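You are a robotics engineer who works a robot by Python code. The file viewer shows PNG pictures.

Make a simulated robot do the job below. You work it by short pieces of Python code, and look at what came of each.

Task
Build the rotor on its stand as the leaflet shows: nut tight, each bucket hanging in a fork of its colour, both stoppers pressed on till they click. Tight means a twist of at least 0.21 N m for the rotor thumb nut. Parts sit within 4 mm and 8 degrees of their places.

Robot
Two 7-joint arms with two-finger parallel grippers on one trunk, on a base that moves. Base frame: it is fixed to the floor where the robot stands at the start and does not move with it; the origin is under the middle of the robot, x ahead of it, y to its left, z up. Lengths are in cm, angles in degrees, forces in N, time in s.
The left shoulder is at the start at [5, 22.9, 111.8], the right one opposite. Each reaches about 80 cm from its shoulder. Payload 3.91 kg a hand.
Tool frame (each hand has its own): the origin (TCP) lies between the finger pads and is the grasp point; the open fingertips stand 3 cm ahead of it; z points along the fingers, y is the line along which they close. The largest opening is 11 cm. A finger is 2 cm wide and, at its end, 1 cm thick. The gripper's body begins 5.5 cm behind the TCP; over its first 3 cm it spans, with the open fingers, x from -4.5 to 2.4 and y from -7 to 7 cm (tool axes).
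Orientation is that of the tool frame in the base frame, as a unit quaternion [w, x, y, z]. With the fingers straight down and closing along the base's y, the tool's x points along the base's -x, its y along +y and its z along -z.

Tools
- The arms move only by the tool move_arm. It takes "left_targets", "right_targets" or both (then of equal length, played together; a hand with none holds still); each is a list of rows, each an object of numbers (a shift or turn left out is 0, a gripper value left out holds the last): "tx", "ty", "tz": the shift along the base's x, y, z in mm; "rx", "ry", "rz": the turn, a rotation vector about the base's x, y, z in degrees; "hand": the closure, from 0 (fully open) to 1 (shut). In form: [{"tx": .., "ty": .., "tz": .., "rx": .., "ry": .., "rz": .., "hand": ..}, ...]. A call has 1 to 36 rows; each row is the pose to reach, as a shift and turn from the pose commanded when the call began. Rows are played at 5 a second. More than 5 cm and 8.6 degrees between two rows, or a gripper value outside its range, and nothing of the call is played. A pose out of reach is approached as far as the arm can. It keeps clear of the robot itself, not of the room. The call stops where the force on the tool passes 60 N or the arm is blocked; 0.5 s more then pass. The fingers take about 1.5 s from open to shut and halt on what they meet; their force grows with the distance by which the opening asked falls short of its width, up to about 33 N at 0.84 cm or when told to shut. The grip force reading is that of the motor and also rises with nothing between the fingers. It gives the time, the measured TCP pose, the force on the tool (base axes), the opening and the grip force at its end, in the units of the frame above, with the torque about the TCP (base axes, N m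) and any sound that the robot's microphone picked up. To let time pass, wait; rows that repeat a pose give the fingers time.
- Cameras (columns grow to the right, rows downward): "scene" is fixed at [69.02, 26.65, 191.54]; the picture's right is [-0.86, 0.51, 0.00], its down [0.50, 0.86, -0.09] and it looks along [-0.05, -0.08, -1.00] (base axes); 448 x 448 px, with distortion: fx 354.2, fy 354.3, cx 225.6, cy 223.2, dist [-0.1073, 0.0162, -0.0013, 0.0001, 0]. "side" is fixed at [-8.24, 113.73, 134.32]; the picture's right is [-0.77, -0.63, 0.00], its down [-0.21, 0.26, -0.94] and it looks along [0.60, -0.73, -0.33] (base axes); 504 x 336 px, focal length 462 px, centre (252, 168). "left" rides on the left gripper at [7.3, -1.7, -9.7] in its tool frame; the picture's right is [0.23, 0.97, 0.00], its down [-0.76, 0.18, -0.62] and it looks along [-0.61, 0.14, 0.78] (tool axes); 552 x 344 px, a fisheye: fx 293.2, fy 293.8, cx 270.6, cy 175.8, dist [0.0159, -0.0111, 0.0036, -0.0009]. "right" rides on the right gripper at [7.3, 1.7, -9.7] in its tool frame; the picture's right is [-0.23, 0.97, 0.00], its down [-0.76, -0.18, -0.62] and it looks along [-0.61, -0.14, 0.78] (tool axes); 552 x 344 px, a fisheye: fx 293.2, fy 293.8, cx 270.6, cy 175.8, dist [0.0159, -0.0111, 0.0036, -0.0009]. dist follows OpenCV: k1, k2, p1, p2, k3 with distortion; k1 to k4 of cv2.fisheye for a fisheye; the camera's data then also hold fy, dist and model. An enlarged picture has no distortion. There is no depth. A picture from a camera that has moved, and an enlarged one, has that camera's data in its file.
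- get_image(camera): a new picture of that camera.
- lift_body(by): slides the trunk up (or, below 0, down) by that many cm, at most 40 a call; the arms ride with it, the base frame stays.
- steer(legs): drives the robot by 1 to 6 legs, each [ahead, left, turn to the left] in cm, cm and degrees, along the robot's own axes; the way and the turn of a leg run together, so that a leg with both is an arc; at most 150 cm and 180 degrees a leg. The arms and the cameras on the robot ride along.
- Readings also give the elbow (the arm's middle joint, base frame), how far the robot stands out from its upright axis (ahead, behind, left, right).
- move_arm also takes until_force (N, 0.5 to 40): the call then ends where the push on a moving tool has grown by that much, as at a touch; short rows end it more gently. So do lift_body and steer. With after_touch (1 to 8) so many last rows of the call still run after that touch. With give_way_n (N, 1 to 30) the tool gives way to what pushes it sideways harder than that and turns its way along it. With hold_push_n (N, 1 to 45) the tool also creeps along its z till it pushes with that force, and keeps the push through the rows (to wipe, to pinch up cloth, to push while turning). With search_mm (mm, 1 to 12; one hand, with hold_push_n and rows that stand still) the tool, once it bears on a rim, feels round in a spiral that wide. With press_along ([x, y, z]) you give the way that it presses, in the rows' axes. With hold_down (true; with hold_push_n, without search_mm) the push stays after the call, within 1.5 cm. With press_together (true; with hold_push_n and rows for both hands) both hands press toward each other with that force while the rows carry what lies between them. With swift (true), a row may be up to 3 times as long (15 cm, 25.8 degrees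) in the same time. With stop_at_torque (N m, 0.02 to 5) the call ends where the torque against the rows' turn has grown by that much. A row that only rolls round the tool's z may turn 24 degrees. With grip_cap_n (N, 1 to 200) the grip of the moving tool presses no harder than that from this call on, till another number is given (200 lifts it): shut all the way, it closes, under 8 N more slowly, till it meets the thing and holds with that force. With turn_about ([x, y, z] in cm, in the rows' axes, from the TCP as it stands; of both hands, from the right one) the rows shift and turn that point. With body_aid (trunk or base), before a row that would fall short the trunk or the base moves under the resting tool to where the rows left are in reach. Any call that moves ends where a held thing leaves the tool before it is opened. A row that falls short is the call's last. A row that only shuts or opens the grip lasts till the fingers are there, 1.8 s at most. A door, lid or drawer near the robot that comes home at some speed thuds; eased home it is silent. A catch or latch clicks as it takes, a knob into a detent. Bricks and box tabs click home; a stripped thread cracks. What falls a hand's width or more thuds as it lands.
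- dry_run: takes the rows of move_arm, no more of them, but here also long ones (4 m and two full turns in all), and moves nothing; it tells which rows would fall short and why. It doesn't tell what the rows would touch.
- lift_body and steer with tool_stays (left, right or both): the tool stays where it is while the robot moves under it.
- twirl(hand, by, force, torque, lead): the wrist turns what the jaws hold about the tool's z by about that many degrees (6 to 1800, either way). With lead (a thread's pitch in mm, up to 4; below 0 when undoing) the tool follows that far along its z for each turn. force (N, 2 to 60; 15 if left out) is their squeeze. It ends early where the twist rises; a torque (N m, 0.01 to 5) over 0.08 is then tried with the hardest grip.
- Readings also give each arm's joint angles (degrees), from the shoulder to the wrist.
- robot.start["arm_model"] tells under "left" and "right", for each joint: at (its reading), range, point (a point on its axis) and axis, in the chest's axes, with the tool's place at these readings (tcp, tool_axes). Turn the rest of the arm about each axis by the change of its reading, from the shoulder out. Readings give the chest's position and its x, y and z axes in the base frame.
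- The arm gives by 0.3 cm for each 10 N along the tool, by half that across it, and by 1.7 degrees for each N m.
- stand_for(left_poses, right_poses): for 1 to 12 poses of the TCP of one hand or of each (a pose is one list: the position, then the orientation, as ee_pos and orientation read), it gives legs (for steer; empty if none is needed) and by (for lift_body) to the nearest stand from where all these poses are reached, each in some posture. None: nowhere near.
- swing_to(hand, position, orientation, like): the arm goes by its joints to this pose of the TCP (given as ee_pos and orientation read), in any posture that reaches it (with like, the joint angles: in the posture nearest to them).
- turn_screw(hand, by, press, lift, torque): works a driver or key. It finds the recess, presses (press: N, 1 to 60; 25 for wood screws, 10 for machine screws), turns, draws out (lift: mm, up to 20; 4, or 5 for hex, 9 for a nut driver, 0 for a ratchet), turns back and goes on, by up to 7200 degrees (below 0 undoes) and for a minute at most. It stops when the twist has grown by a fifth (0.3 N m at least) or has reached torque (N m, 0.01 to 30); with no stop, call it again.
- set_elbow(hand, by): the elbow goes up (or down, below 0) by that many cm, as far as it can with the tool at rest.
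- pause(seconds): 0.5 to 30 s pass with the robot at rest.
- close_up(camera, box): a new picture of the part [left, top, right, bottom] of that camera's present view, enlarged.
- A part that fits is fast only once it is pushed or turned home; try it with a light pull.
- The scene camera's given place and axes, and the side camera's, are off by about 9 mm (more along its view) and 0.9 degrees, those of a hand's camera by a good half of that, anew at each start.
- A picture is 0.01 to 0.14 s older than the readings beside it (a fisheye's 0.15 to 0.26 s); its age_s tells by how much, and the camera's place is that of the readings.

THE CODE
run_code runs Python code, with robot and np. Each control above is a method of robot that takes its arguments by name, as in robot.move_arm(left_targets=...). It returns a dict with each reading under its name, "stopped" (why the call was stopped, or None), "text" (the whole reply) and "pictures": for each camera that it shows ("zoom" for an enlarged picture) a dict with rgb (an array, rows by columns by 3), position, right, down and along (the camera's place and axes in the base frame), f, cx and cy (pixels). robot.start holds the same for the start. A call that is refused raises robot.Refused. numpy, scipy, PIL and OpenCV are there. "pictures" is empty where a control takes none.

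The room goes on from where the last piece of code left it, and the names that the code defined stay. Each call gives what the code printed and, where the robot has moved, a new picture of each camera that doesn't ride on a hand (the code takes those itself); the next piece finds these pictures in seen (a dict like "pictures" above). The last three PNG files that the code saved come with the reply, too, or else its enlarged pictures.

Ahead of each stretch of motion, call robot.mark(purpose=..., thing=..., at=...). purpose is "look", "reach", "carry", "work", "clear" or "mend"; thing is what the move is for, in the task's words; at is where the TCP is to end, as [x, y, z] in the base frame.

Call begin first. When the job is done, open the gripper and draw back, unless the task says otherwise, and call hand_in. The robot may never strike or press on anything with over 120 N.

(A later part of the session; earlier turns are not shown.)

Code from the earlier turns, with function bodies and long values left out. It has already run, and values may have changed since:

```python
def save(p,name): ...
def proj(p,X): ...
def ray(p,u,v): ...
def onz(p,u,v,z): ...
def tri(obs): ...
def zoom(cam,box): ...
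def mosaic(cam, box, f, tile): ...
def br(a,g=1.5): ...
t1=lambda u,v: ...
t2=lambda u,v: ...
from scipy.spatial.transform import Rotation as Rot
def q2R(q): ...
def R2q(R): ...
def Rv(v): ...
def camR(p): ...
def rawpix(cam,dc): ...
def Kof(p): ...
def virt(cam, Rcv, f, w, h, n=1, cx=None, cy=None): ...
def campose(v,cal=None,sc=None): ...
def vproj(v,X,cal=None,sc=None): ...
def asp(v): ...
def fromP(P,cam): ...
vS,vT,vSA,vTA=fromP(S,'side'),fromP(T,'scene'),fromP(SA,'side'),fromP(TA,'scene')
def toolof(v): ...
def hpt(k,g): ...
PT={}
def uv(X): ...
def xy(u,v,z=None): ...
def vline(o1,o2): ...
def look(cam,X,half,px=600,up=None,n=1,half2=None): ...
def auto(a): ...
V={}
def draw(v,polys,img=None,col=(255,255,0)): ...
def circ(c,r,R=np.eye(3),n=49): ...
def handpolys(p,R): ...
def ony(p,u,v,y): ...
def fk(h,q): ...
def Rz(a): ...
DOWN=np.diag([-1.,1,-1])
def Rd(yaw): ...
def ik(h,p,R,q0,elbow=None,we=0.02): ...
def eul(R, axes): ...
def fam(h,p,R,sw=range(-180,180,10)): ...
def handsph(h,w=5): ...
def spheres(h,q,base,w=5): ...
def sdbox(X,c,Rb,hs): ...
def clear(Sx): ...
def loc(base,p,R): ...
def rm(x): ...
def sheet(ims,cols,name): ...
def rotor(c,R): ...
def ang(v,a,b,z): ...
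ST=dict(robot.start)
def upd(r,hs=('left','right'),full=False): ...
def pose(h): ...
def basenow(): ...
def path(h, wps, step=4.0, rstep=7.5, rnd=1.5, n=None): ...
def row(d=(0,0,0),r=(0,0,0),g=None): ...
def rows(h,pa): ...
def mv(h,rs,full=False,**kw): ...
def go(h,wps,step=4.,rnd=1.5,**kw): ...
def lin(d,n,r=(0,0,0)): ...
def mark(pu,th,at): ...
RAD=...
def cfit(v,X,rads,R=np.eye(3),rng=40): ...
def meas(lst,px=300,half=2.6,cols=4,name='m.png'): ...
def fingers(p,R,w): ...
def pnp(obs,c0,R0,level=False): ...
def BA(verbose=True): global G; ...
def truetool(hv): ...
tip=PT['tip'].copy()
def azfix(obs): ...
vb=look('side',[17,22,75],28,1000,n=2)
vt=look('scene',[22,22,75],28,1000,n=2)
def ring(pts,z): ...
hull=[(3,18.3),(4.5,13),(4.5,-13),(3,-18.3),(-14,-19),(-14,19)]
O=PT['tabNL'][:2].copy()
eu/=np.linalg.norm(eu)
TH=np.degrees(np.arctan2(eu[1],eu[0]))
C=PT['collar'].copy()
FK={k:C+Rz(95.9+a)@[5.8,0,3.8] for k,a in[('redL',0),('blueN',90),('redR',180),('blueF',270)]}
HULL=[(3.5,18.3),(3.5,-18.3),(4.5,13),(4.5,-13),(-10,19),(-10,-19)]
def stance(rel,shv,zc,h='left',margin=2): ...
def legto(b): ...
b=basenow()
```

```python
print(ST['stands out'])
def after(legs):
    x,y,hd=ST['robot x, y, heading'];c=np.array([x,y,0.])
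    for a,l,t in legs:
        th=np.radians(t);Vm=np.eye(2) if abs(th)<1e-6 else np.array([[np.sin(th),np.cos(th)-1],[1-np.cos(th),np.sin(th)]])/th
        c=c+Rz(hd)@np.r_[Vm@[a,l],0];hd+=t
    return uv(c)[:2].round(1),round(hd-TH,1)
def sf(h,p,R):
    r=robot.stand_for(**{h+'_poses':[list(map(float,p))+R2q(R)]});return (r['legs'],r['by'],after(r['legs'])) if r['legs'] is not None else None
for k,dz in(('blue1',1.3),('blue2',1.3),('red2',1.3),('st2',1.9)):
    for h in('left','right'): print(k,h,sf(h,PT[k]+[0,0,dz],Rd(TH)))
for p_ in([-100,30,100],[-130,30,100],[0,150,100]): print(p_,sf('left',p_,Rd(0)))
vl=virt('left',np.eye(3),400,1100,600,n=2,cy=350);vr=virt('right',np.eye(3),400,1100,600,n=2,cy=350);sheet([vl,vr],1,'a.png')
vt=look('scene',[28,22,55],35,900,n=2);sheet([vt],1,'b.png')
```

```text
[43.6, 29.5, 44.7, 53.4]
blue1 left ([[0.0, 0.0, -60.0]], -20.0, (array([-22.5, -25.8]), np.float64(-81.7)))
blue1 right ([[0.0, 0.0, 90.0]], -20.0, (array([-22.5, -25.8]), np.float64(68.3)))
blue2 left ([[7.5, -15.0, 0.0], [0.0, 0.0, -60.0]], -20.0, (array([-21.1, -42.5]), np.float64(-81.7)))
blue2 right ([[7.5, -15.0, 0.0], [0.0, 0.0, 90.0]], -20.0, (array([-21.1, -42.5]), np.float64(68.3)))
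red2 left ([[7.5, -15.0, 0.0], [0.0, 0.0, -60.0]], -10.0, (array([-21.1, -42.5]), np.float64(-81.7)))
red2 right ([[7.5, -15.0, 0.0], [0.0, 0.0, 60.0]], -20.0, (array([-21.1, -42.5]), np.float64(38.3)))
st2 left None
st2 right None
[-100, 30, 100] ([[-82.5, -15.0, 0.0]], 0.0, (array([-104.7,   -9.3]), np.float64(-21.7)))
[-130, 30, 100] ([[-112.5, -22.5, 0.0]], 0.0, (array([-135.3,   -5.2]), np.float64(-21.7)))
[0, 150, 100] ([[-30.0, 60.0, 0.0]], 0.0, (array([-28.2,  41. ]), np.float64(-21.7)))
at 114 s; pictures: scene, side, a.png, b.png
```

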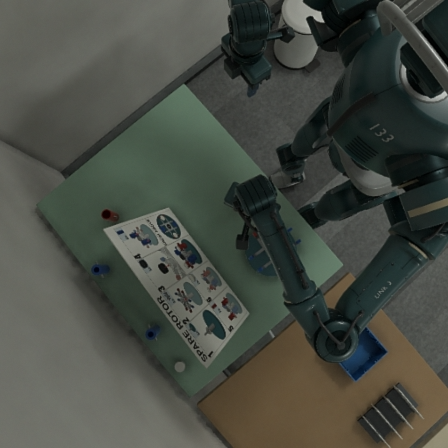

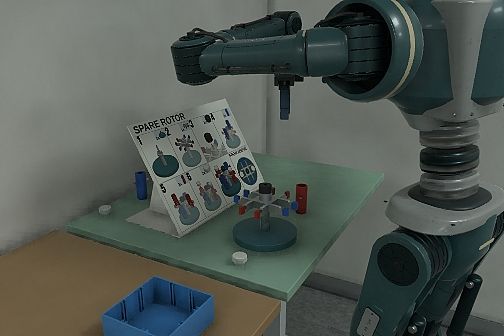

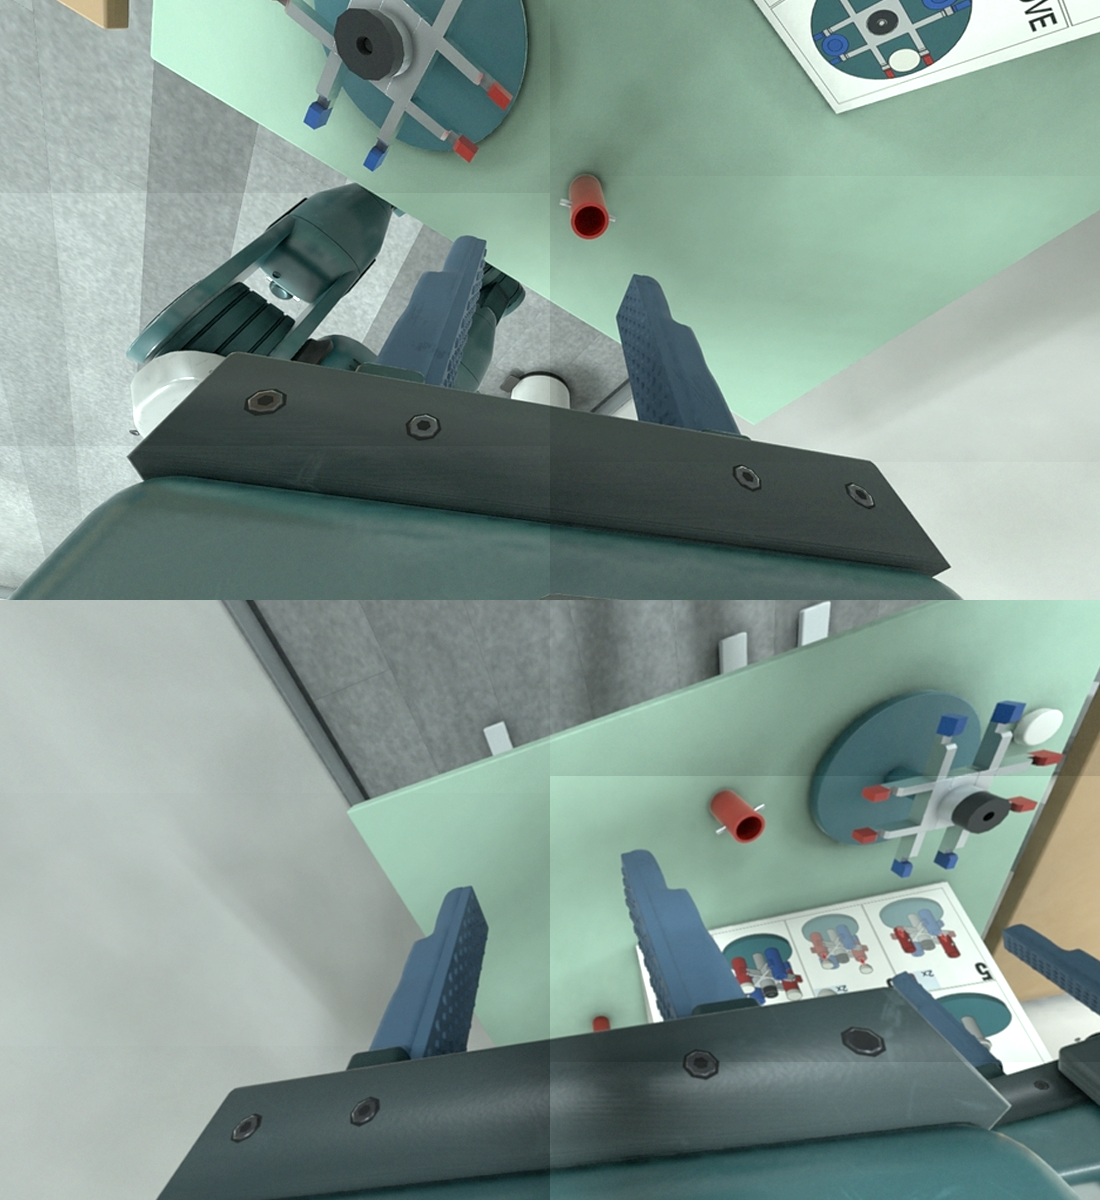

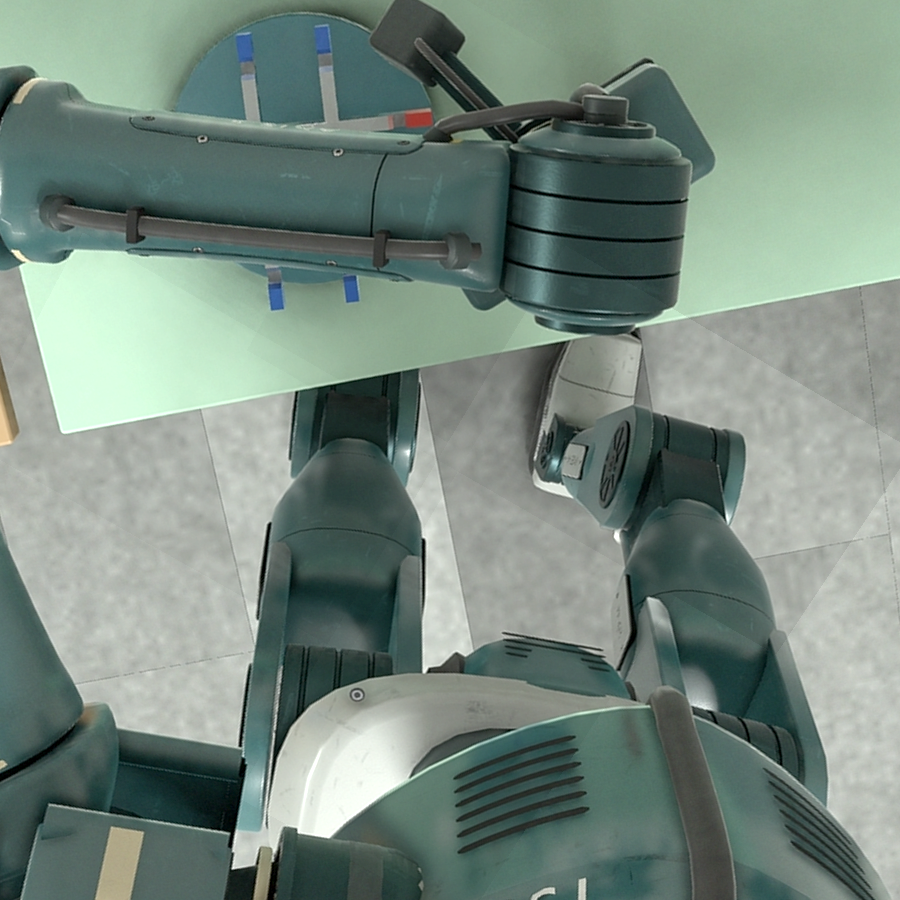

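```python
import time
t0=time.time()
for v_ in(-48,-36,-23,-10,5):
    for u_ in(50,54,58,62,66,72):
        r=sf('left',xy(u_,v_,89.3),Rd(TH));print(v_,u_,None if r is None else (r[2][0].tolist(),float(r[2][1]),r[1]))
        if r is None: break
    if time.time()-t0>100: break
print(time.time()-t0)
```

```text
-48 50 ([-21.1, -42.5], -81.7, -10.0)
-48 54 ([-21.1, -42.5], -81.7, -20.0)
-48 58 ([-21.1, -42.5], -81.7, -20.0)
-48 62 None
-36 50 ([-22.5, -25.8], -81.7, -20.0)
-36 54 ([-22.5, -25.8], -81.7, -20.0)
-36 58 ([-22.5, -25.8], -81.7, -20.0)
-36 62 None
-23 50 ([-22.5, -25.8], -81.7, -20.0)
-23 54 ([-22.5, -25.8], -81.7, -20.0)
-23 58 ([-22.5, -25.8], -81.7, -20.0)
-23 62 None
-10 50 ([-22.5, -25.8], -51.7, -20.0)
-10 54 ([-22.5, -25.8], -51.7, -20.0)
-10 58 None
5 50 ([-22.5, -25.8], -51.7, -20.0)
5 54 None
8.180920124053955
at 114 s; pictures: scene, side
```

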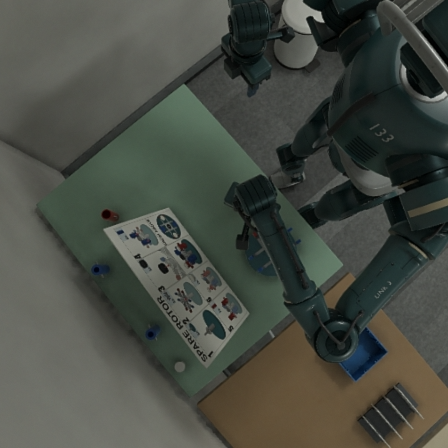

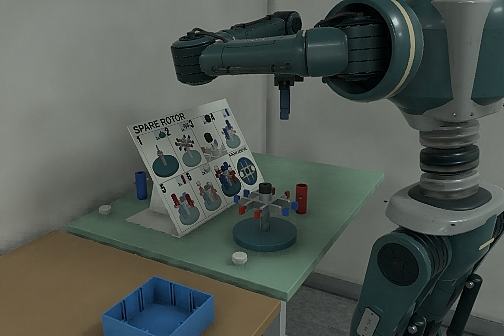

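```python
def legs_through(bs):
    keep=(ST['chest position'],ST['chest axes']);out=[]
    for b in bs:
        out.append(legto(b));ST['chest position']=list(b[0]);ST['chest axes']=Rz(b[1]).T.tolist()
    ST['chest position'],ST['chest axes']=keep;return out
b0=basenow();F1=stance(-55,-27,127,margin=2.5);print(uv(F1[0]))
L=legs_through([(xy(-25,-35,127),b0[1]),(xy(-24,uv(F1[0])[1],127),F1[1])])
upd(robot.steer(legs=L),('left',))
b=basenow();print(uv(b[0]),b[1]-TH)
assert ST['stopped'] is None and abs(b[1]-TH+55)<4
l=legto(stance(b[1]-TH,-27,127,margin=2.5));l[2]=0
upd(robot.steer(legs=[l]))
b=basenow();print(uv(b[0]),b[1]-TH,uv(b[0]+Rz(b[1])@[5,22.9,0]))
```

```text
[-19.49799994 -36.03914017 127.        ]
leg [ 0.8 -9.5] 0.0 hip to table 12.2
leg [ 1.4 -0.2] -33.3 hip to table 7.0
t 120.2 stopped stopped in leg 2: the robot was blocked (the scanner: something stands in the base's way); the commanded pose is now the measured one base [19.11, 8.13, -26.5] chest [18.88, 8.02, 127.08] {'stops so far': 2, 'stopped in leg 2': "the robot was blocked (the scanner: something stands in the base's way); the commanded pose is now the measured one"}
  left [56.28, -0.14, 110.82] yaw -163.1 z [-0.016  0.002 -1.   ] F [-0.5, -0.8, -0.4] T [0.0, 0.03, 0.01] w 5.2 0.0 q [83.1, 33.6, -77.0, 117.2, 90.0, -100.5, -53.6]
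[-24.65240088 -35.41378911 127.08      ] -36.87133217543302
Traceback (most recent call last):
  File "code45", line 11, in <module>
    assert ST['stopped'] is None and abs(b[1]-TH+55)<4
           ^^^^^^^^^^^^^^^^^^^^^^^^^^^^^^^^^^^^^^^^^^^
AssertionError
at 120 s; pictures: scene, side
```

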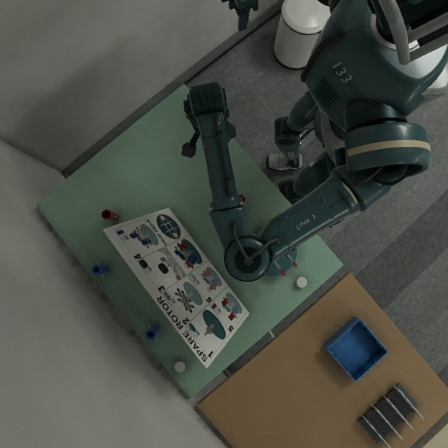

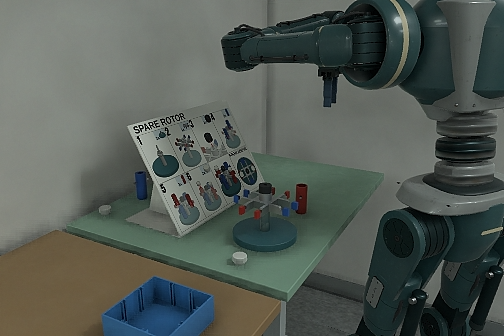

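```python
def bysh(rel,su,sv,zc=127):
    s=Rz(rel)@[5,22.9,0];return xy(su-s[0],sv-s[1],zc),TH+rel
def show(b,p,R,sw=(-90,-60,-30,0,30,60,90),cl=False):
    for a,q in fam('left',*loc(b,p,R),sw=sw):
        if q[5]<0: print('    ',a,q.round().tolist(),{k:float(x) for k,x in clear(spheres('left',q,b)).items()} if cl else '')
for rel,su,sv,zc in[(-82,2,-23,127),(-82,2,-15,122)]:
    print('blue1',rel,su,sv,zc);show(bysh(rel,su,sv,zc),PT['blue1']+[0,0,1.3],Rd(TH),cl=True)
for rel,su,sv in[(-82,2,-46),(-82,-14,-25),(-60,-8,-42)]:
    for k in('blueN','blueF'):
        print(k,rel,su,sv);show(bysh(rel,su,sv),FK[k]+[0,0,5],Rd(17))
```

```text
blue1 -82 2 -23 127
     -90 [55.0, 58.0, 126.0, 37.0, -84.0, -73.0, -19.0] {'lfhand': 2.9, 'lfarm': 1.3, 'wall': 2.2}
     -60 [69.0, 64.0, 143.0, 37.0, -113.0, -63.0, -18.0] {'lfhand': 2.9, 'lfarm': 2.9, 'wall': 2.2}
     30 [-15.0, 87.0, -47.0, 37.0, 145.0, -56.0, 11.0] {'lfhand': 2.9, 'lfarm': 3.9, 'wall': 2.2}
     30 [165.0, 93.0, 133.0, 37.0, 145.0, -56.0, 11.0] {'lfhand': 2.9, 'lfarm': 3.9, 'wall': 2.2}
     60 [-40.0, 78.0, 7.0, 37.0, 113.0, -63.0, 18.0] {'lfhand': 2.9, 'lfarm': 2.8, 'wall': 2.2}
     90 [-31.0, 69.0, 26.0, 37.0, 84.0, -73.0, 20.0] {'lfhand': 2.9, 'lfarm': 1.1, 'wall': 2.2}
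blue1 -82 2 -15 122
     -90 [70.0, 50.0, 111.0, 42.0, -85.0, -77.0, -14.0] {'lfhand': 2.9, 'lfarm': 0.2, 'wall': 2.2}
     -60 [85.0, 56.0, 127.0, 42.0, -113.0, -67.0, -12.0] {'lfhand': 2.9, 'lfarm': 2.2, 'wall': 2.2}
     -30 [100.0, 63.0, 142.0, 42.0, -145.0, -58.0, -4.0] {'lfhand': 2.9, 'lfarm': 3.5, 'wall': 2.2}
     30 [-53.0, 98.0, -7.0, 42.0, 145.0, -58.0, 21.0] {'lfhand': 2.9, 'lfarm': 3.6, 'wall': 2.2}
     60 [-30.0, 87.0, -3.0, 42.0, 113.0, -67.0, 29.0] {'lfhand': 2.9, 'lfarm': 2.4, 'wall': 2.2}
     90 [-21.0, 76.0, 17.0, 42.0, 85.0, -77.0, 30.0] {'lfhand': 3.0, 'lfarm': 0.3, 'wall': 2.2}
blueN -82 2 -46
     -90 [-25.0, 80.0, -136.0, 127.0, -71.0, -82.0, -136.0] 
     -90 [155.0, 100.0, 44.0, 127.0, -71.0, -82.0, -136.0] 
blueF -82 2 -46
     -90 [51.0, 75.0, 144.0, 119.0, -74.0, -81.0, -111.0] 
     -60 [-7.0, 104.0, -141.0, 119.0, -87.0, -55.0, -116.0] 
blueN -82 -14 -25
     -90 [79.0, 30.0, 118.0, 137.0, -67.0, -82.0, -82.0] 
     -60 [110.0, 42.0, 112.0, 137.0, -73.0, -55.0, -92.0] 
     -30 [148.0, 49.0, 96.0, 137.0, -75.0, -28.0, -104.0] 
     -30 [-32.0, 131.0, -84.0, 137.0, -75.0, -28.0, -104.0] 
     0 [9.0, 133.0, -103.0, 137.0, -0.0, -5.0, 170.0] 
     30 [45.0, 142.0, -115.0, 137.0, 75.0, -28.0, 84.0] 
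blueF -82 -14 -25
     -90 [78.0, 34.0, 111.0, 114.0, -75.0, -81.0, -63.0] 
     -60 [108.0, 43.0, 109.0, 114.0, -90.0, -56.0, -66.0] 
     -30 [143.0, 50.0, 101.0, 114.0, -111.0, -31.0, -59.0] 
     -30 [-37.0, 130.0, -79.0, 114.0, -111.0, -31.0, -59.0] 
     30 [40.0, 133.0, -105.0, 114.0, 111.0, -31.0, 53.0] 
     60 [73.0, 140.0, -111.0, 114.0, 90.0, -56.0, 60.0] 
blueN -60 -8 -42
     -90 [75.0, 51.0, 120.0, 126.0, -72.0, -82.0, -114.0] 
     -60 [119.0, 60.0, 97.0, 126.0, -82.0, -55.0, -121.0] 
     -60 [-61.0, 120.0, -83.0, 126.0, -82.0, -55.0, -121.0] 
     -30 [169.0, 56.0, 69.0, 126.0, -94.0, -28.0, -122.0] 
     -30 [-11.0, 124.0, -111.0, 126.0, -94.0, -28.0, -122.0] 
blueF -60 -8 -42
     -90 [77.0, 43.0, 112.0, 111.0, -76.0, -81.0, -90.0] 
     -60 [111.0, 51.0, 105.0, 111.0, -92.0, -56.0, -93.0] 
     -30 [151.0, 55.0, 91.0, 111.0, -115.0, -32.0, -84.0] 
     -30 [-29.0, 125.0, -89.0, 111.0, -115.0, -32.0, -84.0] 
     30 [46.0, 136.0, -112.0, 111.0, 115.0, -32.0, 20.0] 
     60 [74.0, 146.0, -113.0, 111.0, 92.0, -56.0, 28.0]
at 120 s; pictures: none, as the robot has not moved
```

```python
mark('mend','blue bucket',PT['blue1']+[0,0,1.3])
upd(robot.steer(legs=[legto((xy(-25.7,-13,127),TH-87))]),('left',))
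b=basenow();print(uv(b[0]),b[1]-TH)
assert ST['stopped'] is None and abs(b[1]-TH+87)<4
l=legto((xy(-21.0,-13,127),b[1]))
upd(robot.steer(legs=[l]))
b=basenow();print(uv(b[0]),b[1]-TH,uv(b[0]+Rz(b[1])@[5,22.9,0]))
```

```text
leg [-20.9   9.9] -50.1 hip to table 7.2
t 123.0 stopped None base [13.55, 29.87, -76.6] chest [13.84, 29.76, 127.09] {'stops so far': 2}
  left [31.6, -4.09, 110.78] yaw 146.8 z [-0.011  0.012 -1.   ] F [0.1, 0.1, 0.3] T [-0.03, 0.04, 0.03] w 5.2 0.1 q [83.1, 33.6, -77.0, 117.2, 90.0, -100.5, -53.6]
[-25.68867996 -13.12129429 127.09      ] -86.95905969097088
leg [0.1 4.7] 0.0 hip to table 2.5
t 125.6 stopped stopped in leg 1: the robot was blocked (the scanner: something stands in the base's way); the commanded pose is now the measured one base [15.19, 30.03, -76.6] chest [15.09, 30.08, 127.08] {'stops so far': 3, 'stopped in leg 1': "the robot was blocked (the scanner: something stands in the base's way); the commanded pose is now the measured one"}
  left [32.85, -3.82, 110.82] yaw 146.8 z [-0.011  0.012 -1.   ] F [-0.9, -0.3, -0.3] T [-0.01, -0.01, 0.01] w 5.2 0.2 q [83.1, 33.6, -77.0, 117.2, 90.0, -100.5, -53.6]
  right [4.32, -2.59, 118.4] yaw -59.7 z [-0.005 -0.001 -1.   ] F [-0.5, -0.1, -0.4] T [-0.01, 0.03, 0.0] w 5.19 0.0 q [101.7, 54.8, -77.7, 135.3, -69.6, 100.5, -113.7]
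[-24.40146376 -13.03199449 127.08      ] -86.95905969097088 [ -1.2684621 -16.8101202 127.08     ]
at 126 s; pictures: scene, side
```

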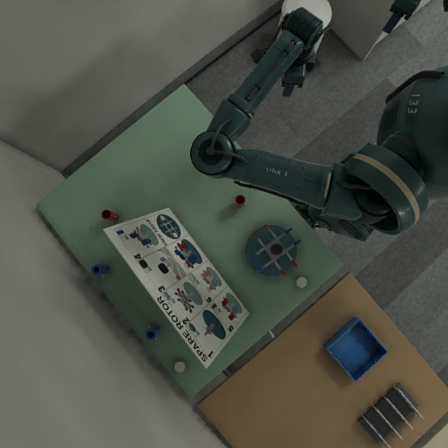

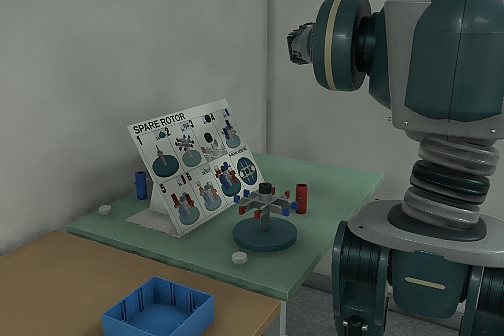

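```python
print('prop',uv(onz(asp(vS),538,720,80.2)).round(1),uv(onz(asp(vS),655,752,80.2)).round(1),'plate',uv(onz(asp(vS),390,780,80.2)).round(1))
def Rt_(az,tilt,camup=True):
    # fingers point down and toward azimuth az (base frame); closing line stays level
    R=Rz(az)@Rv([0,-tilt,0])@DOWN
    return R@Rz(180) if camup else R
def gpose(top,az,tilt,camup,dep=0.9,s=2.1):
    R=Rt_(az,tilt,camup);return top-[0,0,dep]-s*R[:,2],R
def score(b,p,R,sws=(50,75,100)):
    F=[(a,q) for a,q in fam('left',*loc(b,p,R),sw=sws) if q[5]<0 and q[1]<90]
    if len(F)<len(sws): return None
    cs=[clear(spheres('left',q,b)) for a,q in F]
    return {k:float(min(c[k] for c in cs)) for k in cs[0]},F[1][1]
t0=time.time()
for k,azs,svs in(('blue1',(-50,-65,-80),(0,10,20)),('blue2',(30,50,70),(-50,-58))):
  for tilt in(25,35,45,55,65):
    best=[]
    for az in azs:
      for camup in(True,False):
        for sv in svs:
          for zc in(115,127):
            b=bysh(-87,-1.5,sv,zc);p,R=gpose(PT[k],TH+az,tilt,camup)
            D=np.linalg.norm(p-19*R[:,2]-xy(-1.5,sv,zc))
            if D>59: continue
            r=score(b,p,R)
            if r: best.append((min(r[0]['lfhand'],r[0]['lfarm'],r[0]['wall']+1.5),az,camup,sv,zc,round(D,1),r[0],r[1].round().tolist()))
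    for x in sorted(best,key=lambda x:-x[0])[:2]: print(k,tilt,*x)
print(time.time()-t0)
```

```text
prop [ 50.2 -17.2  80.2] [ 43.2 -17.   80.2] plate [51.7 -9.1 80.2]
blue1 35 -4.0 -50 True 0 127 58.2 {'lfhand': 2.3, 'lfarm': -4.0, 'wall': 3.8} [-11.0, 74.0, -11.0, 43.0, 108.0, -29.0, 159.0]
blue1 35 -4.0 -50 False 0 127 58.2 {'lfhand': 2.3, 'lfarm': -4.0, 'wall': 3.8} [-11.0, 74.0, -11.0, 43.0, 108.0, -29.0, -21.0]
blue1 55 -3.6 -50 True 0 127 56.8 {'lfhand': 2.0, 'lfarm': -3.6, 'wall': 3.8} [-28.0, 67.0, 3.0, 51.0, 158.0, -7.0, 107.0]
blue1 55 -3.6 -50 False 0 127 56.8 {'lfhand': 1.9, 'lfarm': -3.6, 'wall': 3.8} [-28.0, 67.0, 3.0, 51.0, 158.0, -7.0, -74.0]
blue1 65 -1.6 -50 True 10 115 54.3 {'lfhand': 2.4, 'lfarm': -1.6, 'wall': 3.8} [-28.0, 78.0, 5.0, 62.0, 0.0, -5.0, -86.0]
blue1 65 -1.6 -50 True 20 115 58.5 {'lfhand': 2.4, 'lfarm': -1.6, 'wall': 3.8} [47.0, 71.0, -69.0, 42.0, 39.0, -4.0, -121.0]
blue2 25 -1.9 50 True -50 127 58.3 {'lfhand': 5.4, 'lfarm': -1.9, 'wall': 3.4} [-40.0, 71.0, 20.0, 42.0, 68.0, -63.0, -89.0]
blue2 25 -1.9 50 False -50 127 58.3 {'lfhand': 5.4, 'lfarm': -1.9, 'wall': 3.4} [-40.0, 71.0, 20.0, 42.0, 68.0, -63.0, 91.0]
blue2 35 -1.4 50 True -50 127 57.4 {'lfhand': 5.6, 'lfarm': -1.4, 'wall': 3.4} [-38.0, 70.0, 17.0, 48.0, 54.0, -65.0, -78.0]
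blue2 35 -1.4 50 False -50 127 57.4 {'lfhand': 5.6, 'lfarm': -1.4, 'wall': 3.4} [-38.0, 70.0, 17.0, 48.0, 54.0, -65.0, 102.0]
blue2 45 1.1 50 True -58 127 56.3 {'lfhand': 6.4, 'lfarm': 1.1, 'wall': 3.4} [-50.0, 62.0, 28.0, 53.0, 39.0, -64.0, -72.0]
blue2 45 1.1 50 False -58 127 56.3 {'lfhand': 6.4, 'lfarm': 1.1, 'wall': 3.4} [-50.0, 62.0, 28.0, 53.0, 39.0, -64.0, 108.0]
blue2 55 2.4 50 True -58 127 56.4 {'lfhand': 6.3, 'lfarm': 2.4, 'wall': 3.4} [-43.0, 62.0, 20.0, 53.0, 27.0, -68.0, -64.0]
blue2 55 2.4 50 False -58 127 56.4 {'lfhand': 7.5, 'lfarm': 2.4, 'wall': 3.4} [-43.0, 62.0, 20.0, 53.0, 27.0, -68.0, 116.0]
blue2 65 3.5 50 True -58 127 57.1 {'lfhand': 6.1, 'lfarm': 3.5, 'wall': 3.4} [-33.0, 61.0, 10.0, 49.0, 16.0, -73.0, -58.0]
blue2 65 3.5 50 False -58 127 57.1 {'lfhand': 8.1, 'lfarm': 3.5, 'wall': 3.4} [-33.0, 61.0, 10.0, 49.0, 16.0, -73.0, 122.0]
0.24918556213378906
at 126 s; pictures: none, as the robot has not moved
```

```python
def spheres(h,q,base,w=6.5):
    t,R,P,A=fk(h,q);H=handsph(h,w);L=[np.c_[t+H[:,:3]@R.T,H[:,3]]]
    L.append([np.r_[P[5]+A[5]*s,3.4] for s in(-1.8,0,1.8)])
    d=(P[4]-P[5]);d/=np.linalg.norm(d)
    L.append([np.r_[P[5]+d*s,3.0+s*0.04] for s in np.arange(3,30,1.)])
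    L.append([np.r_[P[3]+(P[1]-P[3])*s,6] for s in np.linspace(0,1,8)])
    Sx=np.vstack(L);c,hd=base;Sx[:,:3]=Sx[:,:3]@Rz(hd).T+c;return Sx
b=basenow();sh=b[0]+Rz(b[1])@[5,22.9,0]
for tilt in(5,7,9,11):
    R=Rv([0,-tilt,0])@Rd(-90.9);p=PT['blue1']-[0,0,8.0]-R[:,2]*9.35
    print(tilt,p.round(2),np.linalg.norm(p-19*R[:,2]-sh).round(1));show(b,p,R,sw=(30,60,90),cl=True)
    p0,R0=pose('left')
    rs=[row(x-p0,np.degrees(Rot.from_matrix(R@R0.T).as_rotvec())) for x in(xy(40,-23,113),p+[0,0,22],p+[0,0,10],p)]
    print(robot.dry_run(left_targets=rs)['text'])
R=Rv([0,-7,0])@Rd(-90.9)
show(b,xy(40,-22,114),R,sw=(10,20,30,40,60))
q0=np.array(ST['left_joint angles']);q1=[q for a,q in fam('left',*loc(b,xy(40,-22,114),R),sw=[30]) if q[5]<0 and q[1]>90][0]
for s in np.linspace(0,1,9):
    q=q0+(q1-q0)*s;t,Rq,_,_=fk('left',q);print(uv(b[0]+Rz(b[1])@t).round(0),Rq[:,2].round(2),clear(spheres('left',q,b))['lfhand'])
```

```text
5 [97.24 34.89 89.26] 60.3
     30 [20.0, 83.0, -82.0, 27.0, 146.0, -55.0, -87.0] {'lfhand': 5.1, 'lfarm': 2.7, 'wall': 2.6}
     60 [-12.0, 78.0, -20.0, 27.0, 114.0, -60.0, -82.0] {'lfhand': 5.1, 'lfarm': 2.0, 'wall': 2.6}
     90 [-15.0, 72.0, 11.0, 27.0, 85.0, -67.0, -81.0] {'lfhand': 5.1, 'lfarm': 1.1, 'wall': 2.6}
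every row is in reach
7 [96.92 34.89 89.22] 59.4
     30 [7.0, 86.0, -69.0, 35.0, 144.0, -49.0, -84.0] {'lfhand': 4.3, 'lfarm': 2.5, 'wall': 3.2}
     60 [-32.0, 79.0, -1.0, 35.0, 111.0, -56.0, -77.0] {'lfhand': 4.3, 'lfarm': 1.9, 'wall': 3.2}
     90 [-26.0, 70.0, 22.0, 35.0, 82.0, -65.0, -76.0] {'lfhand': 4.3, 'lfarm': 0.8, 'wall': 3.2}
every row is in reach
9 [96.6  34.89 89.18] 58.5
     30 [-40.0, 88.0, -22.0, 41.0, 142.0, -44.0, -81.0] {'lfhand': 3.5, 'lfarm': 2.1, 'wall': 3.6}
     60 [-47.0, 78.0, 13.0, 41.0, 108.0, -53.0, -73.0] {'lfhand': 3.5, 'lfarm': 1.5, 'wall': 3.6}
     90 [-34.0, 68.0, 29.0, 41.0, 80.0, -64.0, -72.0] {'lfhand': 3.5, 'lfarm': 0.4, 'wall': 3.6}
every row is in reach
11 [96.28 34.89 89.12] 57.6
     30 [79.0, 92.0, -141.0, 46.0, 139.0, -40.0, -78.0] {'lfhand': 2.8, 'lfarm': 1.6, 'wall': 3.9}
     60 [-56.0, 77.0, 22.0, 46.0, 105.0, -50.0, -69.0] {'lfhand': 2.8, 'lfarm': 1.1, 'wall': 3.9}
     90 [-39.0, 67.0, 34.0, 46.0, 78.0, -62.0, -69.0] {'lfhand': 2.8, 'lfarm': -0.0, 'wall': 3.9}
     90 [141.0, 113.0, -146.0, 46.0, 78.0, -62.0, -69.0] {'lfhand': 2.8, 'lfarm': -0.0, 'wall': 3.9}
every row is in reach
     30 [21.0, 145.0, -74.0, 107.0, 137.0, -46.0, -60.0] 
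     40 [31.0, 143.0, -74.0, 107.0, 126.0, -52.0, -53.0] 
     60 [50.0, 139.0, -74.0, 107.0, 110.0, -67.0, -44.0] 
[-13. -50. 111.] [-0.02 -0.01 -1.  ] 48.3
[ -7. -49. 107.] [-0.2  -0.13 -0.97] 39.7
[ -1. -47. 103.] [-0.29 -0.28 -0.91] 30.1
[  6. -44. 100.] [-0.3  -0.4  -0.87] 22.3
[ 13. -40.  99.] [-0.24 -0.46 -0.85] 16.4
[ 20. -35.  99.] [-0.14 -0.45 -0.88] 12.6
[ 27. -30. 101.] [-0.05 -0.34 -0.94] 9.0
[ 34. -26. 106.] [ 0.01 -0.14 -0.99] 5.2
[ 40. -22. 114.] [ 0.03  0.12 -0.99] 5.1
at 126 s; pictures: scene, side
```

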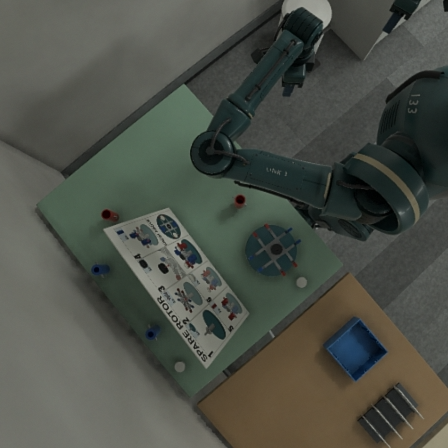

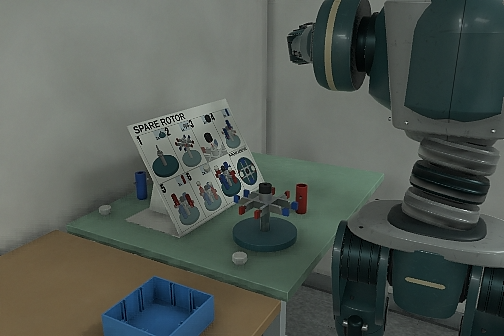

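```python
Rb=Rv([0,-6,0])@Rd(-90.9);gb=PT['blue1']-[0,0,8.0]-Rb[:,2]*9.35
mark('reach','blue bucket',gb)
pa=path('left',[(xy(46,-27,112.5),Rv([0,-6,0])@Rd(-100),6.2),(gb+[0,0,21],Rb,6.2)],step=4.2,rstep=7.8)
rs=rows('left',pa);rs.append(rs[-1]);print(len(rs),robot.dry_run(left_targets=rs)['text'])
mv('left',rs)
def swivel():
    t,R,P,A=fk('left',ST['left_joint angles']);a=P[5]-P[1];D=np.linalg.norm(a);a/=D;up=np.array([0,0,1.])-a*a[2];up/=np.linalg.norm(up);e=P[3]-P[1]
    b=basenow();print('swivel %.0f D %.1f'%(np.degrees(np.arctan2(-np.cross(a,up)@e,up@e)),D),{k:float(x) for k,x in clear(spheres('left',np.array(ST['left_joint angles']),b)).items()},'fk err',(b[0]+Rz(b[1])@t-ST['left_ee_pos']).round(2))
swivel()
M=meas([('left','blue1'),('left','blue2')])
```

```text
22 every row is in reach
t 130.2 stopped None base [15.19, 30.03, -76.6] chest [15.08, 30.09, 127.07] {"left joints allow a turn about the tool's z of": [100.0, -240.0], 'stops so far': 3}
  left [97.11, 34.93, 110.41] yaw -90.9 z [ 0.102  0.002 -0.995] F [-0.3, -0.5, -0.3] T [-0.02, -0.03, -0.02] w 6.11 0.1 q [77.4, 106.5, -80.1, 51.3, 91.9, -85.1, -69.1]
swivel 86 D 56.7 {'lfhand': 5.2, 'lfarm': 19.3, 'wall': 3.0} fk err [-0.15 -0.05  0.01]
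0 left blue1 [-5.4 -4.2]
1 left blue2 [-6.8 -3. ]
at 130 s; pictures: scene, side, m.png
```

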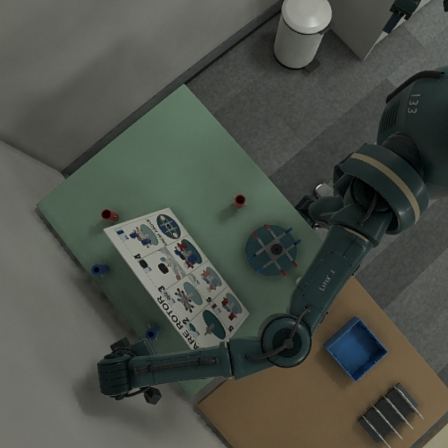

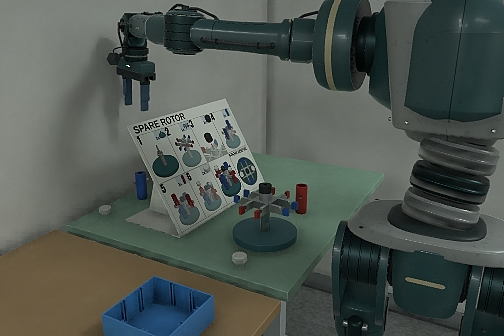

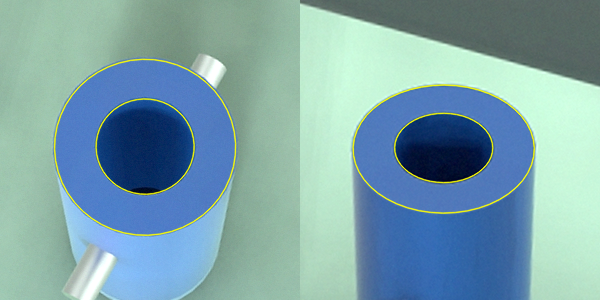

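```python
upd(robot.set_elbow(hand='left',by=9),('left',));swivel()
rs=rows('left',path('left',[(gb+[0,0,4],Rb,None)],step=3));rs.append(rs[-1]);tx=robot.dry_run(left_targets=rs)['text'];print(tx)
assert tx=='every row is in reach'
mv('left',rs);swivel()
M=meas([('left','blue1')],px=600,half=6);pt,Rt=toolof(M[0][1]);print(pt)
vs=look('side',xy(51,-22,100),16,900);sheet([draw(vs,fingers(pt,Rt,6.1))],1,'a.png')
```

```text
t 132.3 stopped None base [15.19, 30.03, -76.6] chest [15.09, 30.07, 127.1] {'stops so far': 3}
  left [96.93, 34.93, 110.39] yaw -90.9 z [ 0.102  0.002 -0.995] F [-0.2, 0.0, 0.4] T [-0.04, -0.03, 0.02] w 6.11 0.0 q [14.9, 113.5, -67.5, 51.4, 141.1, -65.3, -79.1]
swivel 35 D 56.7 {'lfhand': 5.2, 'lfarm': 20.7, 'wall': 3.0} fk err [ 0.07 -0.1   0.14]
every row is in reach
t 134.4 stopped None base [15.19, 30.03, -76.6] chest [15.1, 30.08, 127.1] {"left joints allow a turn about the tool's z of": [90.0, -250.0], 'stops so far': 3}
  left [97.14, 34.9, 93.13] yaw -90.8 z [ 0.107 -0.004 -0.994] F [-0.9, 0.3, 0.0] T [-0.02, -0.02, -0.02] w 6.11 0.1 q [18.7, 92.4, -79.6, 40.1, 144.2, -51.7, -82.9]
swivel 30 D 58.7 {'lfhand': 4.5, 'lfarm': 6.0, 'wall': 2.9} fk err [-0.04 -0.06 -0.  ]
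0 left blue1 [-1.  11.2]
[97.05129604 34.95959482 93.04969   ]
at 134 s; pictures: scene, side, m.png, a.png
```

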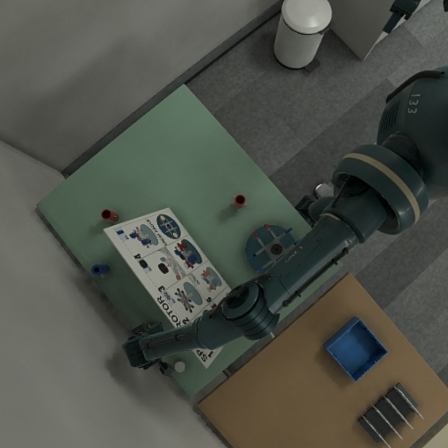

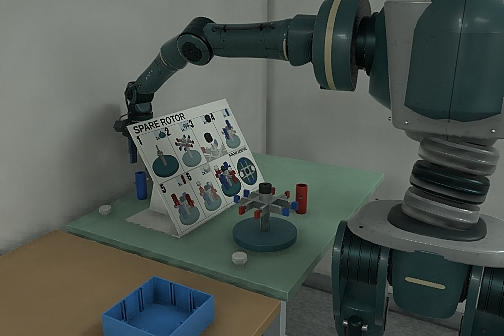

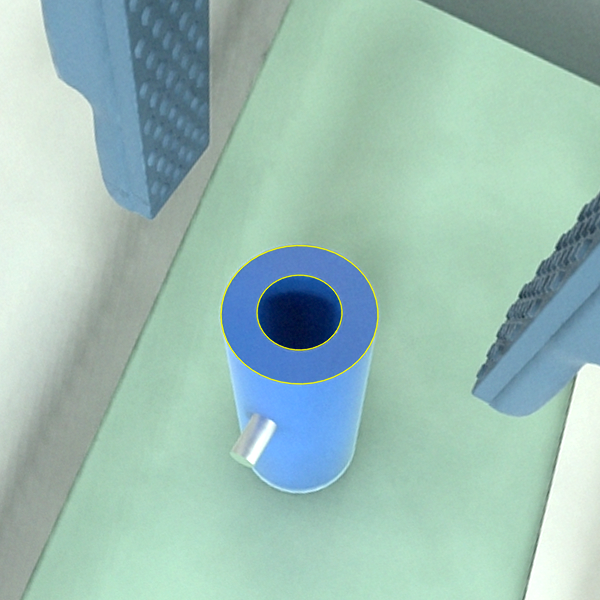

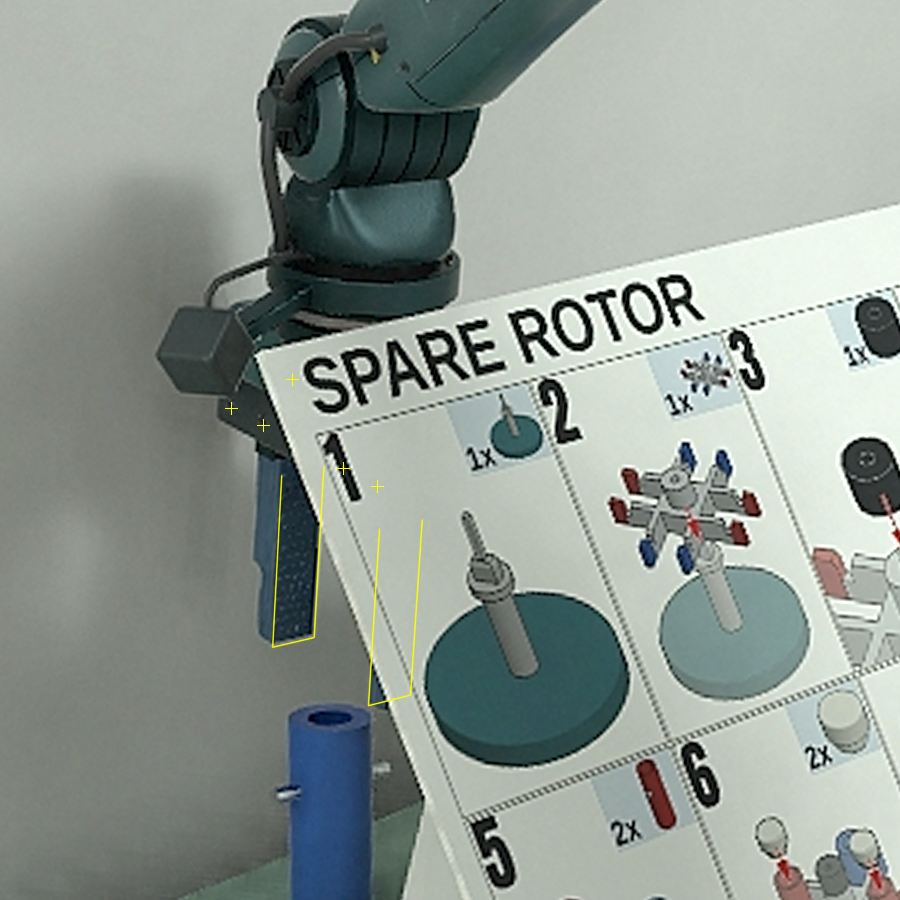

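```python
d=np.array([0,.12,-4.1])
mv('left',[row(d*s) for s in(.2,.5,.8,1)]+[row(d,g=1),row(d,g=1)]);swivel()
assert 2.8<ST['left_grip_width']<3.3 and ST['stopped'] is None
mark('carry','blue bucket',FK['blueF']+[0,0,1.2])
mv('left',[row((0,0,z)) for z in(.15,.45,.9,1.4,1.8,2,2)]);swivel()
p0,R0=pose('left');PT['bH']=p0+R0[:,2]*1.25;RAD['bH']=RAD['blue1']
def bucket(top,R):
    # R: x along the pins, z up
    return [circ(top,1.57,R),circ(top-R[:,2]*7.6,1.57,R)]+[circ(top+R@[s*2.6,0,-2.6],.3,R@Rv([0,90,0])) for s in(-1,1)]
vl=look('left',PT['bH']-[0,0,2],5,700);vs=look('side',PT['bH']-[0,0,3],6,700);pt,Rt=toolof(vl)
sheet([draw(v,bucket(pt+Rt[:,2]*1.25,Rt@DOWN)) for v in(vl,vs)],2,'a.png')
```

```text
t 136.5 stopped None base [15.19, 30.03, -76.6] chest [15.09, 30.08, 127.1] {'left_mean force': [0.29, 0.62, 0.53], 'right_mean force': [-0.28, 0.62, 0.53], "left joints allow a turn about the tool's z of": [80.0, -260.0], 'stops so far': 3}
  left [97.17, 34.88, 88.96] yaw -90.8 z [ 0.107 -0.001 -0.994] F [0.7, 1.2, -0.8] T [0.07, -0.01, 0.01] w 3.16 33.5 q [17.3, 84.8, -80.0, 31.6, 146.6, -51.2, -85.8]
swivel 29 D 59.8 {'lfhand': 4.7, 'lfarm': 2.5, 'wall': 3.0} fk err [-0.1  -0.02  0.1 ]
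t 138.0 stopped None base [15.19, 30.03, -76.6] chest [15.11, 30.08, 127.1] {"left joints allow a turn about the tool's z of": [80.0, -250.0], 'stops so far': 3}
  left [97.12, 35.01, 91.01] yaw -90.8 z [ 0.106 -0.002 -0.994] F [0.1, -0.3, -0.7] T [0.01, 0.02, -0.01] w 3.11 33.5 q [17.3, 88.8, -79.6, 36.3, 145.9, -51.1, -84.5]
swivel 29 D 59.2 {'lfhand': 4.4, 'lfarm': 4.2, 'wall': 2.9} fk err [-0.04 -0.08  0.01]
at 138 s; pictures: scene, side, a.png
```

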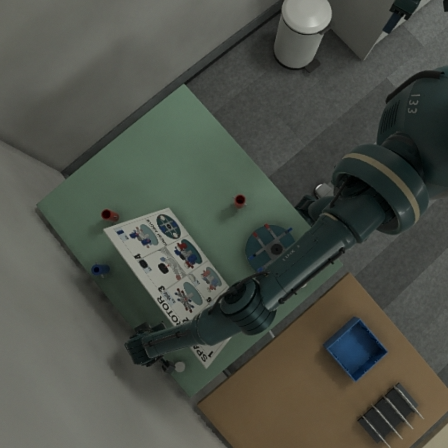

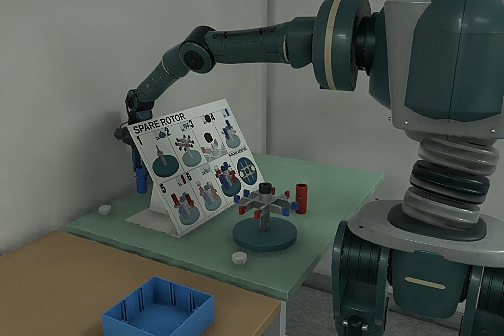

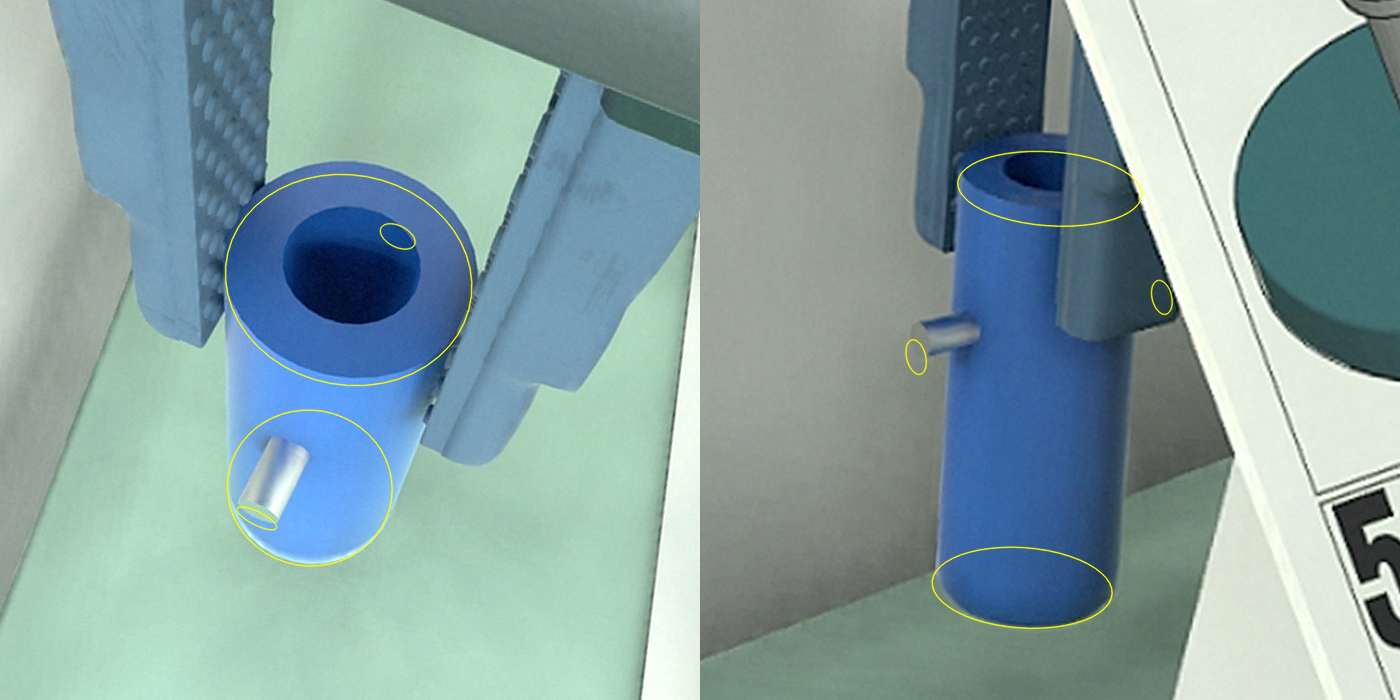

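```python
p0,R0=pose('left');f=uv(FK['blueF'])
pa=path('left',[(np.r_[p0[:2],118.5],None,None),(xy(43,-21,119),Rd(-86),None),(xy(f[0]+13,f[1],108),Rd(-84.1),None)],step=3.2,rnd=2)
rs=rows('left',pa);tx=robot.dry_run(left_targets=rs)['text'];print(len(rs),tx);assert tx=='every row is in reach'
mv('left',rs);swivel();assert ST['stopped'] is None
b=basenow();upd(robot.steer(legs=[legto((b[0]-np.r_[13*eu,0],b[1]))]),('left',));assert ST['stopped'] is None
def gos(h,wps,step=3.2,**kw):
    rs=rows(h,path(h,wps,step));rs.append(rs[-1]);tx=robot.dry_run(**{h+'_targets':rs})['text'];assert tx=='every row is in reach',tx
    r=mv(h,rs,**kw);assert r['stopped'] is None
gos('left',[(FK['blueF']+[0,0,1.07+7.0],Rd(-84.1),None)]);swivel()
def views(k,dz=0,top=1.07,Rb_=None,ry=95.9):
    global vl,vs,vt,pt,Rt
    vl=look('left',FK[k]+[0,0,dz],7,900,up=None);vs=look('side',FK[k]+[0,0,dz],7,900);pt,Rt=toolof(vl);print(pt.round(2))
    Rk=Rt@DOWN@(np.eye(3) if Rb_ is None else Rb_)
    sheet([draw(v,bucket(pt+Rt[:,2]*top,Rk),img=draw(v,[C+Rz(ry+90*i)@[x,y,1.8] for i in range(4) for x in(2.47,7.58) for y in(-2.47,2.47)],col=(255,0,255))) for v in(vl,vs)],2,'a.png')
views('blueF',2)
```

```text
21 every row is in reach
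t 142.7 stopped None base [15.19, 30.03, -76.6] chest [15.17, 30.11, 127.08] {"left joints allow a turn about the tool's z of": [140.0, -240.0], 'stops so far': 3}
  left [73.24, 34.58, 108.03] yaw -84.2 z [ 0.006  0.    -1.   ] F [0.0, 0.4, -1.4] T [0.0, 0.02, 0.02] w 3.11 32.8 q [35.9, 143.3, -83.6, 118.1, 120.6, -47.6, -42.5]
swivel 40 D 34.8 {'lfhand': 6.6, 'lfarm': 20.3, 'wall': 25.8} fk err [-0.03 -0.03 -0.07]
leg [ -0.7 -13. ] 0.0 hip to table 5.9
t 144.6 stopped None base [2.88, 28.0, -76.6] chest [2.46, 27.7, 127.07] {'stops so far': 3}
  left [60.67, 32.18, 107.74] yaw -84.2 z [ 0.004 -0.001 -1.   ] F [0.1, -0.5, -1.0] T [0.0, 0.0, 0.01] w 3.11 33.1 q [35.9, 143.2, -83.6, 118.0, 120.6, -47.6, -42.5]
t 146.2 stopped None base [2.84, 27.99, -76.6] chest [2.39, 27.79, 127.07] {"left joints allow a turn about the tool's z of": [140.0, -240.0], 'stops so far': 3}
  left [60.16, 32.15, 100.34] yaw -84.4 z [ 0.003 -0.003 -1.   ] F [0.2, 0.0, -0.4] T [0.01, 0.0, 0.01] w 3.11 33.2 q [33.8, 133.0, -91.6, 116.8, 112.6, -35.5, -36.2]
swivel 33 D 35.4 {'lfhand': 14.3, 'lfarm': 24.8, 'wall': 39.0} fk err [0.04 0.05 0.16]
[ 60.13  32.16 100.34]
at 146 s; pictures: scene, side, a.png
```

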